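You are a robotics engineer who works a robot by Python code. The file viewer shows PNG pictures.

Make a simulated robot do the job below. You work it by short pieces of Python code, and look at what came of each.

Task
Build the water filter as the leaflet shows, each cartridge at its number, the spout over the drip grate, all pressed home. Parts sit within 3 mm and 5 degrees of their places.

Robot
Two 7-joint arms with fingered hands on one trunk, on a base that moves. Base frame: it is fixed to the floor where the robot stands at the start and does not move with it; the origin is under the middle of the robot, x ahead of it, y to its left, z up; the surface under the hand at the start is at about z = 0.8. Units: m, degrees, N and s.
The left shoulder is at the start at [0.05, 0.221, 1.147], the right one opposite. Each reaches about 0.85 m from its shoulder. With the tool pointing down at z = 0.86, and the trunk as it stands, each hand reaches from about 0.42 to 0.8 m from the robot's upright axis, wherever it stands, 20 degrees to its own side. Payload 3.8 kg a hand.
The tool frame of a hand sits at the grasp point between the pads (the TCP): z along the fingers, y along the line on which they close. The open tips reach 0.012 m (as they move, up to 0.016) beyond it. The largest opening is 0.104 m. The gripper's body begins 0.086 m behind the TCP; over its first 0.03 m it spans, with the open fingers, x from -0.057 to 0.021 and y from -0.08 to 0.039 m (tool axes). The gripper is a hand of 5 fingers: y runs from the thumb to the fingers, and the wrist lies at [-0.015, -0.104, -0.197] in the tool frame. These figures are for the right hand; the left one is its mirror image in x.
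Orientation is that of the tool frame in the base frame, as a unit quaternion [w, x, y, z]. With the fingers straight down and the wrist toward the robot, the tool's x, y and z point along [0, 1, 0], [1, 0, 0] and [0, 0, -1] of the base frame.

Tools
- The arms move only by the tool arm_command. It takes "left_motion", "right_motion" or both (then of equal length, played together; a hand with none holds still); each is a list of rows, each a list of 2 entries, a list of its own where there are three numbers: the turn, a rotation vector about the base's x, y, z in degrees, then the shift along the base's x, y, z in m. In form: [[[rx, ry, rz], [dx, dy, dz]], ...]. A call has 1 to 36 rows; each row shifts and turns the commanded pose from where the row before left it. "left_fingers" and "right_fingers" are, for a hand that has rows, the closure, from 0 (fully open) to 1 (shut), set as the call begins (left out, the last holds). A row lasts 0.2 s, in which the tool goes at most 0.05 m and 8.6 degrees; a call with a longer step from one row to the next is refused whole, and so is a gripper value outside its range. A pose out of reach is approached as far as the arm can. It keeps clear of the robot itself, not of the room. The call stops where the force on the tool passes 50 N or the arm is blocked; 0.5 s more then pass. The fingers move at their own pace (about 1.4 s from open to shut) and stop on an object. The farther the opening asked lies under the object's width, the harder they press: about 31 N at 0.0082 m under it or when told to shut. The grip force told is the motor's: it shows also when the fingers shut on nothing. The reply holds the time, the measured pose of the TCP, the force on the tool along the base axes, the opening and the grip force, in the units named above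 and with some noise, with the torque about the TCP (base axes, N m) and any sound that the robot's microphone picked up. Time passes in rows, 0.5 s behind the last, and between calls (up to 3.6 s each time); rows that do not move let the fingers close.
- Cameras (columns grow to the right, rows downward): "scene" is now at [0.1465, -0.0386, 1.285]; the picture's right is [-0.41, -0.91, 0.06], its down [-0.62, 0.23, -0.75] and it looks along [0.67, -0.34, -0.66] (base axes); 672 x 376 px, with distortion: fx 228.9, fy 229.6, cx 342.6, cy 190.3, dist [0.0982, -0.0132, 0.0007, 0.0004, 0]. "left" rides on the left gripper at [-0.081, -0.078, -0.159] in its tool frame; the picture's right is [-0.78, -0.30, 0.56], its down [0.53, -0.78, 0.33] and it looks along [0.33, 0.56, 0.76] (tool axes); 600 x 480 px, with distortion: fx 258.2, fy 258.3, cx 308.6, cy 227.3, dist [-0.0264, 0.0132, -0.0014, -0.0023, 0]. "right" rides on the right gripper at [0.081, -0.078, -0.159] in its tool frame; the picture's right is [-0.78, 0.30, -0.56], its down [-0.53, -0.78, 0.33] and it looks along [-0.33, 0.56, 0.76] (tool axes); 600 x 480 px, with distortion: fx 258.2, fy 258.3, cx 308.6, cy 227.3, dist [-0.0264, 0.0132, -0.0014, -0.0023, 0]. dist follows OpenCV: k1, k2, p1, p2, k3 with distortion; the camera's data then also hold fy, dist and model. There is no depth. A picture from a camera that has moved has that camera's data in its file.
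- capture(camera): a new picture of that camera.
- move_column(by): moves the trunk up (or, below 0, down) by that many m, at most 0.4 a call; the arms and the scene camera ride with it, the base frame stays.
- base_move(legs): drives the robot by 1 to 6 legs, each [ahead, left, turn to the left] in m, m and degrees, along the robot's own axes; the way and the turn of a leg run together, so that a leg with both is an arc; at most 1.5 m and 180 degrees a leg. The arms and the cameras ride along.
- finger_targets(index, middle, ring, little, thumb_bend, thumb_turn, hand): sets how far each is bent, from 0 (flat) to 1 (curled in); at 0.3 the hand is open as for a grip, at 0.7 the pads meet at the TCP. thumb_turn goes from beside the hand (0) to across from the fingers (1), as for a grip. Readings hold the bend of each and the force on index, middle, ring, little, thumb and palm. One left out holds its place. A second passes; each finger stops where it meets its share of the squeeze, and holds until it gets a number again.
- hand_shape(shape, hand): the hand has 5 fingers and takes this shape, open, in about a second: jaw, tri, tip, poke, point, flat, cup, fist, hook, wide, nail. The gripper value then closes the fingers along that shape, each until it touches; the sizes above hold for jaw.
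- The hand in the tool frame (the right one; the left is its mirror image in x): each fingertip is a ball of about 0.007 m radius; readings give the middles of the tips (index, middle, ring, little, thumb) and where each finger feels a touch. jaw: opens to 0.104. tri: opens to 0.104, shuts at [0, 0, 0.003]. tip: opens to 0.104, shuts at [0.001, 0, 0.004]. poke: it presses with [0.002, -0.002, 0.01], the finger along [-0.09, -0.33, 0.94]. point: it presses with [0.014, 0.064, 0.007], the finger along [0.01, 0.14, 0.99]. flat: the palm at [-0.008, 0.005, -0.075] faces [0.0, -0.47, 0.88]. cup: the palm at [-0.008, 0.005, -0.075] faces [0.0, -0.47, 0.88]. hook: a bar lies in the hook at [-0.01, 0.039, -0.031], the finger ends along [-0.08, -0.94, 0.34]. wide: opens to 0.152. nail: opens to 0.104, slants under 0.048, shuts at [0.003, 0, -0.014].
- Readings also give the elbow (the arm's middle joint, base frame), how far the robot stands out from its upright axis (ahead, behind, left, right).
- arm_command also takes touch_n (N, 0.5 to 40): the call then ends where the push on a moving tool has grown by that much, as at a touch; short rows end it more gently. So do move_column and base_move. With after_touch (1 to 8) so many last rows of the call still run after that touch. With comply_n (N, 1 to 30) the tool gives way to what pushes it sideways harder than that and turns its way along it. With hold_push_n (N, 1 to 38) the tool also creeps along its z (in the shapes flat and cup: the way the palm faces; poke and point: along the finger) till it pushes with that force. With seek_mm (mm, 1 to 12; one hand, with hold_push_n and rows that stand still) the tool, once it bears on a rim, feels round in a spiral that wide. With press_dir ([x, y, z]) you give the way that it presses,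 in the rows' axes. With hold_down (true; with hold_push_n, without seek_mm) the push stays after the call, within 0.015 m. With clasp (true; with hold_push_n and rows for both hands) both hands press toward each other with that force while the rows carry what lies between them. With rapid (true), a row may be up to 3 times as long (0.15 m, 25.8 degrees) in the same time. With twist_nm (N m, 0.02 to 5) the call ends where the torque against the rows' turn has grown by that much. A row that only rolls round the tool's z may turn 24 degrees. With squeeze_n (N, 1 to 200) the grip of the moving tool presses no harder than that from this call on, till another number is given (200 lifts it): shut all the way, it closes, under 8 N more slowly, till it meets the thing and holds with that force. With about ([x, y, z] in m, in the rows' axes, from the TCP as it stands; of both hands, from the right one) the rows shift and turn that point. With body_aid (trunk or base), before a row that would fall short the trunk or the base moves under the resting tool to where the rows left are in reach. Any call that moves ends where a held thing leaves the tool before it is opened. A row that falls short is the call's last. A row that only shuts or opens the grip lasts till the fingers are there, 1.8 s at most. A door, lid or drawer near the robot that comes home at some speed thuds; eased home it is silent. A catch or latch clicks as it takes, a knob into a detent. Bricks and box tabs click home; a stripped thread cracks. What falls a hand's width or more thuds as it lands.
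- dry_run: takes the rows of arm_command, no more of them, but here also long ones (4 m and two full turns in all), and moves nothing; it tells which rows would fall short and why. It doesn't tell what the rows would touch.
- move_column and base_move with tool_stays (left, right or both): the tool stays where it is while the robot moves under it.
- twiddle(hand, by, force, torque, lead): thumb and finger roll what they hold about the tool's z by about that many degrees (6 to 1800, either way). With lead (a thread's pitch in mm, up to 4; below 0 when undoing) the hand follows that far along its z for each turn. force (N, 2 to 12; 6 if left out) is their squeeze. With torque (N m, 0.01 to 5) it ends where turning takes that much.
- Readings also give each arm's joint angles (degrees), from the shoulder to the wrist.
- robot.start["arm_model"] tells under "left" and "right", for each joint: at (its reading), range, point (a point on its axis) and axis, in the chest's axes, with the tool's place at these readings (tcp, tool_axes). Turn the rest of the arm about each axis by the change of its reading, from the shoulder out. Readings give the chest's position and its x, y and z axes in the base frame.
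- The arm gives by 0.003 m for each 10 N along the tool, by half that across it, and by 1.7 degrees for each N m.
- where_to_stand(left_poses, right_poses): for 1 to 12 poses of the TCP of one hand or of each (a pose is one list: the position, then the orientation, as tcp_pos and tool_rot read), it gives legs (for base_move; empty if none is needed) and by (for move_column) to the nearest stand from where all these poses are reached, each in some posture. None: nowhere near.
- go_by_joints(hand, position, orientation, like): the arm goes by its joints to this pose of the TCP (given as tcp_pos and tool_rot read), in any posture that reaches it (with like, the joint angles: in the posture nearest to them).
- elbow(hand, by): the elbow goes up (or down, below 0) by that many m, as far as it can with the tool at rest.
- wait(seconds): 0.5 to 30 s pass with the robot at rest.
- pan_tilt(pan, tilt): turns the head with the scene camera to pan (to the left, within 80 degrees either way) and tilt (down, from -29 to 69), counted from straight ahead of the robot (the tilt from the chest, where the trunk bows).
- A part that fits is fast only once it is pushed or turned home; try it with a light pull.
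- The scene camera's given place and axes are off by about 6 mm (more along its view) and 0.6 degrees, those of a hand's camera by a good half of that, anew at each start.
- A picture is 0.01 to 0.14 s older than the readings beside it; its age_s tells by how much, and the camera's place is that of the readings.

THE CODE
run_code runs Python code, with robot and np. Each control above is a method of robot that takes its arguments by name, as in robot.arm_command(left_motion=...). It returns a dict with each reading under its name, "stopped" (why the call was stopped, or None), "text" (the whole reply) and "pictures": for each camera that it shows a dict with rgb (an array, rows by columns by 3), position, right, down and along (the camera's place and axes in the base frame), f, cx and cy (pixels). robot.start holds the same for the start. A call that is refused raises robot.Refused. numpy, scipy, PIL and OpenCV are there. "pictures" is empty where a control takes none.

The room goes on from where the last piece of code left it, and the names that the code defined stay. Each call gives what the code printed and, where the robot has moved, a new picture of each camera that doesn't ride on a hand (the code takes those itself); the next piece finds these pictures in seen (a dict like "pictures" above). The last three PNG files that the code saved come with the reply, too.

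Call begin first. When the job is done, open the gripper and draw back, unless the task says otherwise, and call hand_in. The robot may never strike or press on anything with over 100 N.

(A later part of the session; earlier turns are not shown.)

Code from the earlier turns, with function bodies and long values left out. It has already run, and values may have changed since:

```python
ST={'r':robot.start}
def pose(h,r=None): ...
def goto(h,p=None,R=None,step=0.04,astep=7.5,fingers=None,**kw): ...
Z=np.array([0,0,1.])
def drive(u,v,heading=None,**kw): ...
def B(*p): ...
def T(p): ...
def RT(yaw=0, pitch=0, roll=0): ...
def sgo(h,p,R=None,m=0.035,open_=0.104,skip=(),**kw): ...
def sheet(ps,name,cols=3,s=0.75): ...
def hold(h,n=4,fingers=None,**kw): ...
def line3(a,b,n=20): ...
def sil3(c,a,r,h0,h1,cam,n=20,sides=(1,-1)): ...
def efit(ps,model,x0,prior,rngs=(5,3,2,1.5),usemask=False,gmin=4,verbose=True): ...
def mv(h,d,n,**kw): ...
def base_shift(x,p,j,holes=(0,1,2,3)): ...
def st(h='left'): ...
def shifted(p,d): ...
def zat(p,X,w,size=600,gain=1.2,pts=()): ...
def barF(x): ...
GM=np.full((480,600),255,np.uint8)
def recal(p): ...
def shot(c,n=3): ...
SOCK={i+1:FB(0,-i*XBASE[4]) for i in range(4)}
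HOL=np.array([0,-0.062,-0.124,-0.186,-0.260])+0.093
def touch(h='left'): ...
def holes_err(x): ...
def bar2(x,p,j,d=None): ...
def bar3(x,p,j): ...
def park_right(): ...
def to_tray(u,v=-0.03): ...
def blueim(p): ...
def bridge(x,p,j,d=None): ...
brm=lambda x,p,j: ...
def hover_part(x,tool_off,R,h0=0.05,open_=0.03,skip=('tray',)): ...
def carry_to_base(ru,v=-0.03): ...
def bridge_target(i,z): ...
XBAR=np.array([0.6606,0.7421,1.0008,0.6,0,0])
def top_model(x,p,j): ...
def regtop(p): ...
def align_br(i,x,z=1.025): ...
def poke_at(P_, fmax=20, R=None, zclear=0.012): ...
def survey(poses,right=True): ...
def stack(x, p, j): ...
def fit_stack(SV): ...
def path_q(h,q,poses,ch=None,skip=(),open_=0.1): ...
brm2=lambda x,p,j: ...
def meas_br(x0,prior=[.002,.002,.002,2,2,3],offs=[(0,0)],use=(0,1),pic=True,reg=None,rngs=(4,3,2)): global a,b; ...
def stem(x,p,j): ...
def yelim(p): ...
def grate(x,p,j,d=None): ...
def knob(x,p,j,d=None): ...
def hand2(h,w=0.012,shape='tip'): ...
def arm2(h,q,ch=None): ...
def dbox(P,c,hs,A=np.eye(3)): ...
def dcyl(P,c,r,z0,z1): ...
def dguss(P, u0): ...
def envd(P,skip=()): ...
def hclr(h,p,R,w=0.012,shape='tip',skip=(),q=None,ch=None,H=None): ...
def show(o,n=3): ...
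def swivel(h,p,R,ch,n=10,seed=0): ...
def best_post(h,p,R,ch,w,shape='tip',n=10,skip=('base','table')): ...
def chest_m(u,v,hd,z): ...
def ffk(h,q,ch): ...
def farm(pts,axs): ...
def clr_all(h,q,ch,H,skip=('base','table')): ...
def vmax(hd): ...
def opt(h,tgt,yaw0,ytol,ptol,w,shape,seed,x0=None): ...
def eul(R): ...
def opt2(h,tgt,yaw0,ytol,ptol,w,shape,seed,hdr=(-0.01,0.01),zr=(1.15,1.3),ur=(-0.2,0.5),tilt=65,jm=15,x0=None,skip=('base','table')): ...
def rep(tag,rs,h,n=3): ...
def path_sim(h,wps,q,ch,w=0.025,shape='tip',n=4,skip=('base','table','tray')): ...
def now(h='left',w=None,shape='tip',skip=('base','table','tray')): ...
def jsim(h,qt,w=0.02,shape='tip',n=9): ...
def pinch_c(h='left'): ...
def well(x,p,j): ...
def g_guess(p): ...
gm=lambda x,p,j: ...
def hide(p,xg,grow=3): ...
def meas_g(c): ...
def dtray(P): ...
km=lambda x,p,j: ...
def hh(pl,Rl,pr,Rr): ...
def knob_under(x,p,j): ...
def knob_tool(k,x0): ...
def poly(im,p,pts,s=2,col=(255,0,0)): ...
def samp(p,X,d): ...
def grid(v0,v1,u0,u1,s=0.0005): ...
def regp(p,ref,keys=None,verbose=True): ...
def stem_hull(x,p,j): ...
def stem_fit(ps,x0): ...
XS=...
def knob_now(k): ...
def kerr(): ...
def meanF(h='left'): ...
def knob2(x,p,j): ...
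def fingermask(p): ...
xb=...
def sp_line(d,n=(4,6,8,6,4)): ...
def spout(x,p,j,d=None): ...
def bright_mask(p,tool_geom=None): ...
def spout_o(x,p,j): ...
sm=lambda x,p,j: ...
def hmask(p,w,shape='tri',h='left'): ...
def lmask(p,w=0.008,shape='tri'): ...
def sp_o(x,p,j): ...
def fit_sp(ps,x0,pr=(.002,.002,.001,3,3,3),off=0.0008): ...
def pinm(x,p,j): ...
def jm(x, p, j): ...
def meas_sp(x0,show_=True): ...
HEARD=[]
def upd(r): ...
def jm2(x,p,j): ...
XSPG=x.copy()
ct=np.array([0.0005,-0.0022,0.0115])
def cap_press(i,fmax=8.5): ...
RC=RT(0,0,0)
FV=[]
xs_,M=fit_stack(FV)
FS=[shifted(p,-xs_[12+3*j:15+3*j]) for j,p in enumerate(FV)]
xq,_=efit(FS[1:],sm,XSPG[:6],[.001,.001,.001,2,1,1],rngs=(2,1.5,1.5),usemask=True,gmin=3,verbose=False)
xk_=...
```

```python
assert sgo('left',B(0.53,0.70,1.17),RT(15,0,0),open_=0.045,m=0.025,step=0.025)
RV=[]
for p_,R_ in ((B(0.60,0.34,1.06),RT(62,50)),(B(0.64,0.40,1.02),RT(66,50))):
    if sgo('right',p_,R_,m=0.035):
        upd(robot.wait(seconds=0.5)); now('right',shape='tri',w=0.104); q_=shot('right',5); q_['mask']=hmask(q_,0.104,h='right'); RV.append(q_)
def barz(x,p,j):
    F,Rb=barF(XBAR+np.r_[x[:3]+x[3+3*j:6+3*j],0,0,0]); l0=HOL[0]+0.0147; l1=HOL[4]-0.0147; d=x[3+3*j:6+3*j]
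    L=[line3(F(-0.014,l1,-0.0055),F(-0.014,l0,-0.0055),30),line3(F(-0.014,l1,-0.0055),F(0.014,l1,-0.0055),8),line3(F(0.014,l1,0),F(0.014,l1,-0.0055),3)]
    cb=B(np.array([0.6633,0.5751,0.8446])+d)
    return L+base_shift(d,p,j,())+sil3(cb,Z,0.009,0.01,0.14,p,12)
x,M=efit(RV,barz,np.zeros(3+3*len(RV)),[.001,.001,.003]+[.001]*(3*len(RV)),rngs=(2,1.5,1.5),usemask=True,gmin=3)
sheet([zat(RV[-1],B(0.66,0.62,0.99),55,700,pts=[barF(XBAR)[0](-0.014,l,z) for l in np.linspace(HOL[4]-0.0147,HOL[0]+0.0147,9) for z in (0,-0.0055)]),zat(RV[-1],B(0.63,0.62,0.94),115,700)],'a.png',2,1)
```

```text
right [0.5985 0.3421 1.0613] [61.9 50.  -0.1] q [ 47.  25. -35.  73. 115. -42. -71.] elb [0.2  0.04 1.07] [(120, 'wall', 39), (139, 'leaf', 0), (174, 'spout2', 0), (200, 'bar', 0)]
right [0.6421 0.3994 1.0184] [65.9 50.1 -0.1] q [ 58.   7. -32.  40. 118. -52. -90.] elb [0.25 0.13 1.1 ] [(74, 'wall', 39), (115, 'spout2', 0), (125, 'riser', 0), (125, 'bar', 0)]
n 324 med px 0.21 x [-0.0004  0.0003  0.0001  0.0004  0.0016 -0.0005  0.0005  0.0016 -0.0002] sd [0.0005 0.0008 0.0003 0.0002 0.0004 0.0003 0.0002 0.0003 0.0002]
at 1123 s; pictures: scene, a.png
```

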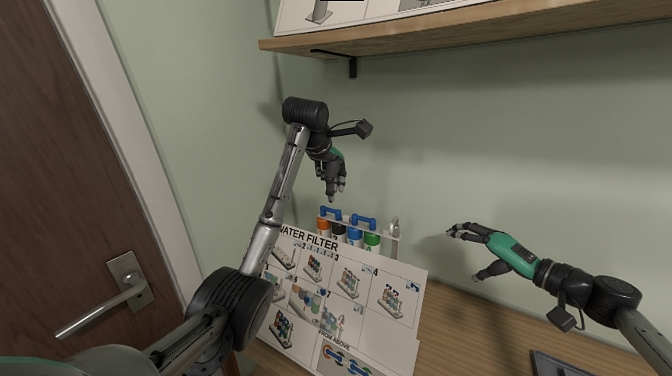

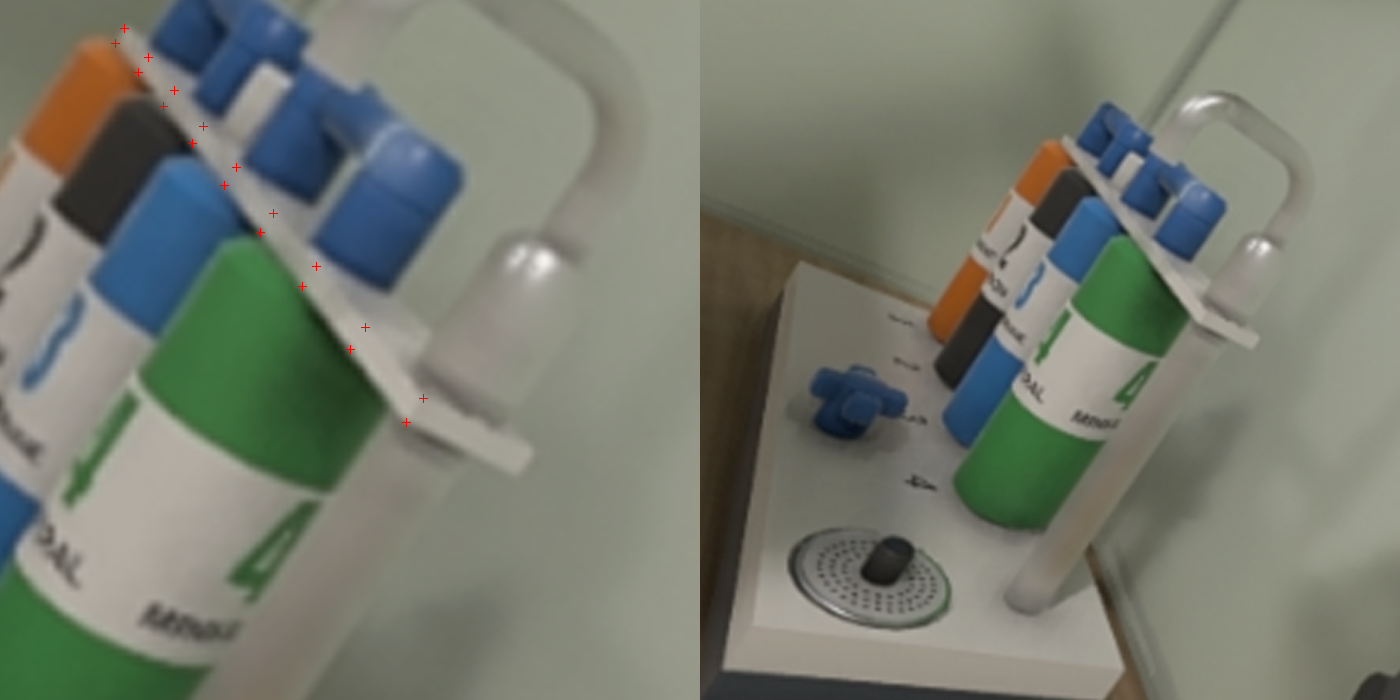

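```python
assert sgo('right',B(0.55,0.28,1.08),RT(60,45),m=0.035); print(park_right())
assert sgo('left',B(0.46,0.60,1.19),RT(10,15,0),open_=0.104,m=0.035,step=0.025)
upd(robot.hand_shape(shape='jaw',hand='left')); hold('left',2,0.0)
drive(0.25,-0.13,-48); now('left',shape='tri'); now('right',shape='tri')
upd(robot.pan_tilt(pan=10,tilt=30)); upd(robot.wait(seconds=3))
z1=shot('left',5); z2=shot('right',5); print(HEARD, ST['r']['left_gripper_width'],ST['r']['right_gripper_width'],ST['r']['left_contact_force'],ST['r']['right_contact_force'])
sheet([z1,z2],'a.png',2,1.2)
```

```text
True
goto err [-0.0037 -0.      0.0022] 0.2
base at [ 0.251  -0.1296  0.    ] -48.1
left [0.3591 0.4728 1.1924] [ 9.8 15.  -0.1] q [  44.   20.   -9.  128.   11. -115.   23.] elb [0.1  0.57 1.06] [(143, 'leaf', 0), (191, 'g1', 12), (221, 'spout2', 12), (236, 'shelf', 57)]
right [0.3695 0.0486 1.1093] [49.9 24.8 -0.1] q [ 42.  72. -33. 113. 102. -43. -25.] elb [-0.02 -0.24  1.18] [(264, 'tray2', 46), (272, 'tabletop', 46), (284, 'shelf', 35), (334, 'rack', 12)]
[(1030.4, 'heard: snap')] 0.1025 0.104 [-0.9, -0.9, 0.5] [0.7, 0.2, -1.0]
at 1136 s; pictures: scene, a.png
```

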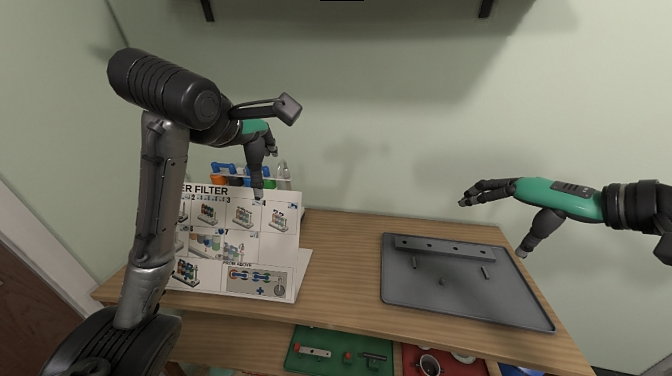

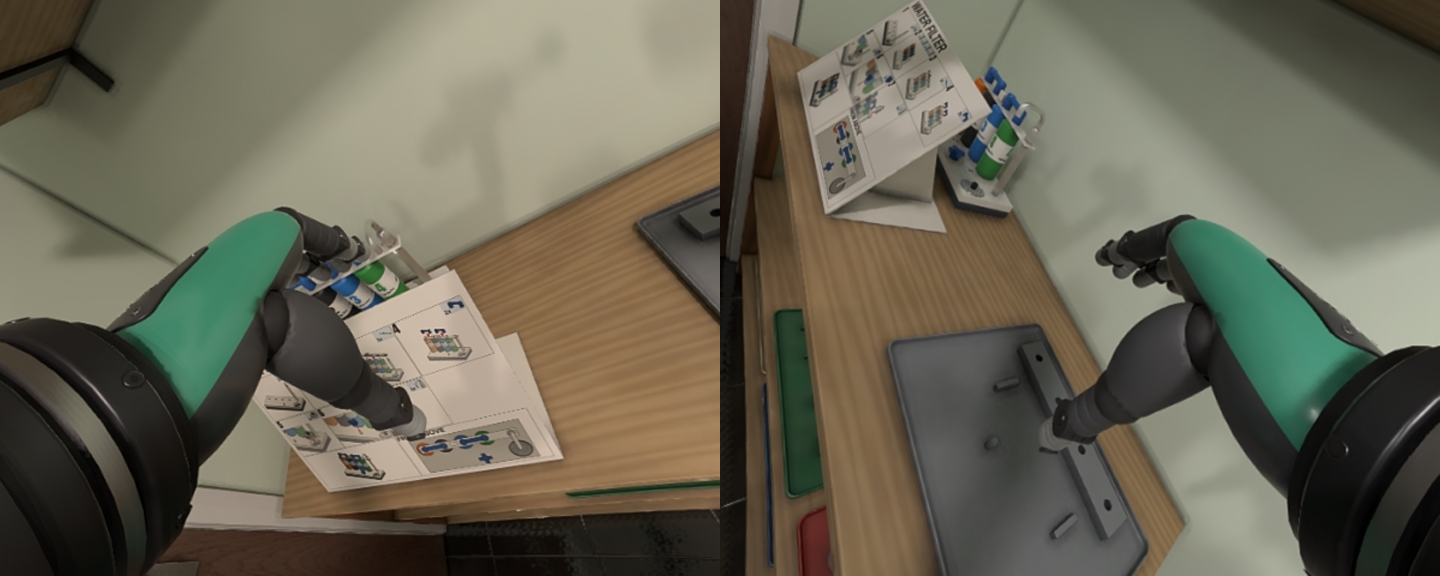

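Request:
hand_in()

```text
Handed in.
```

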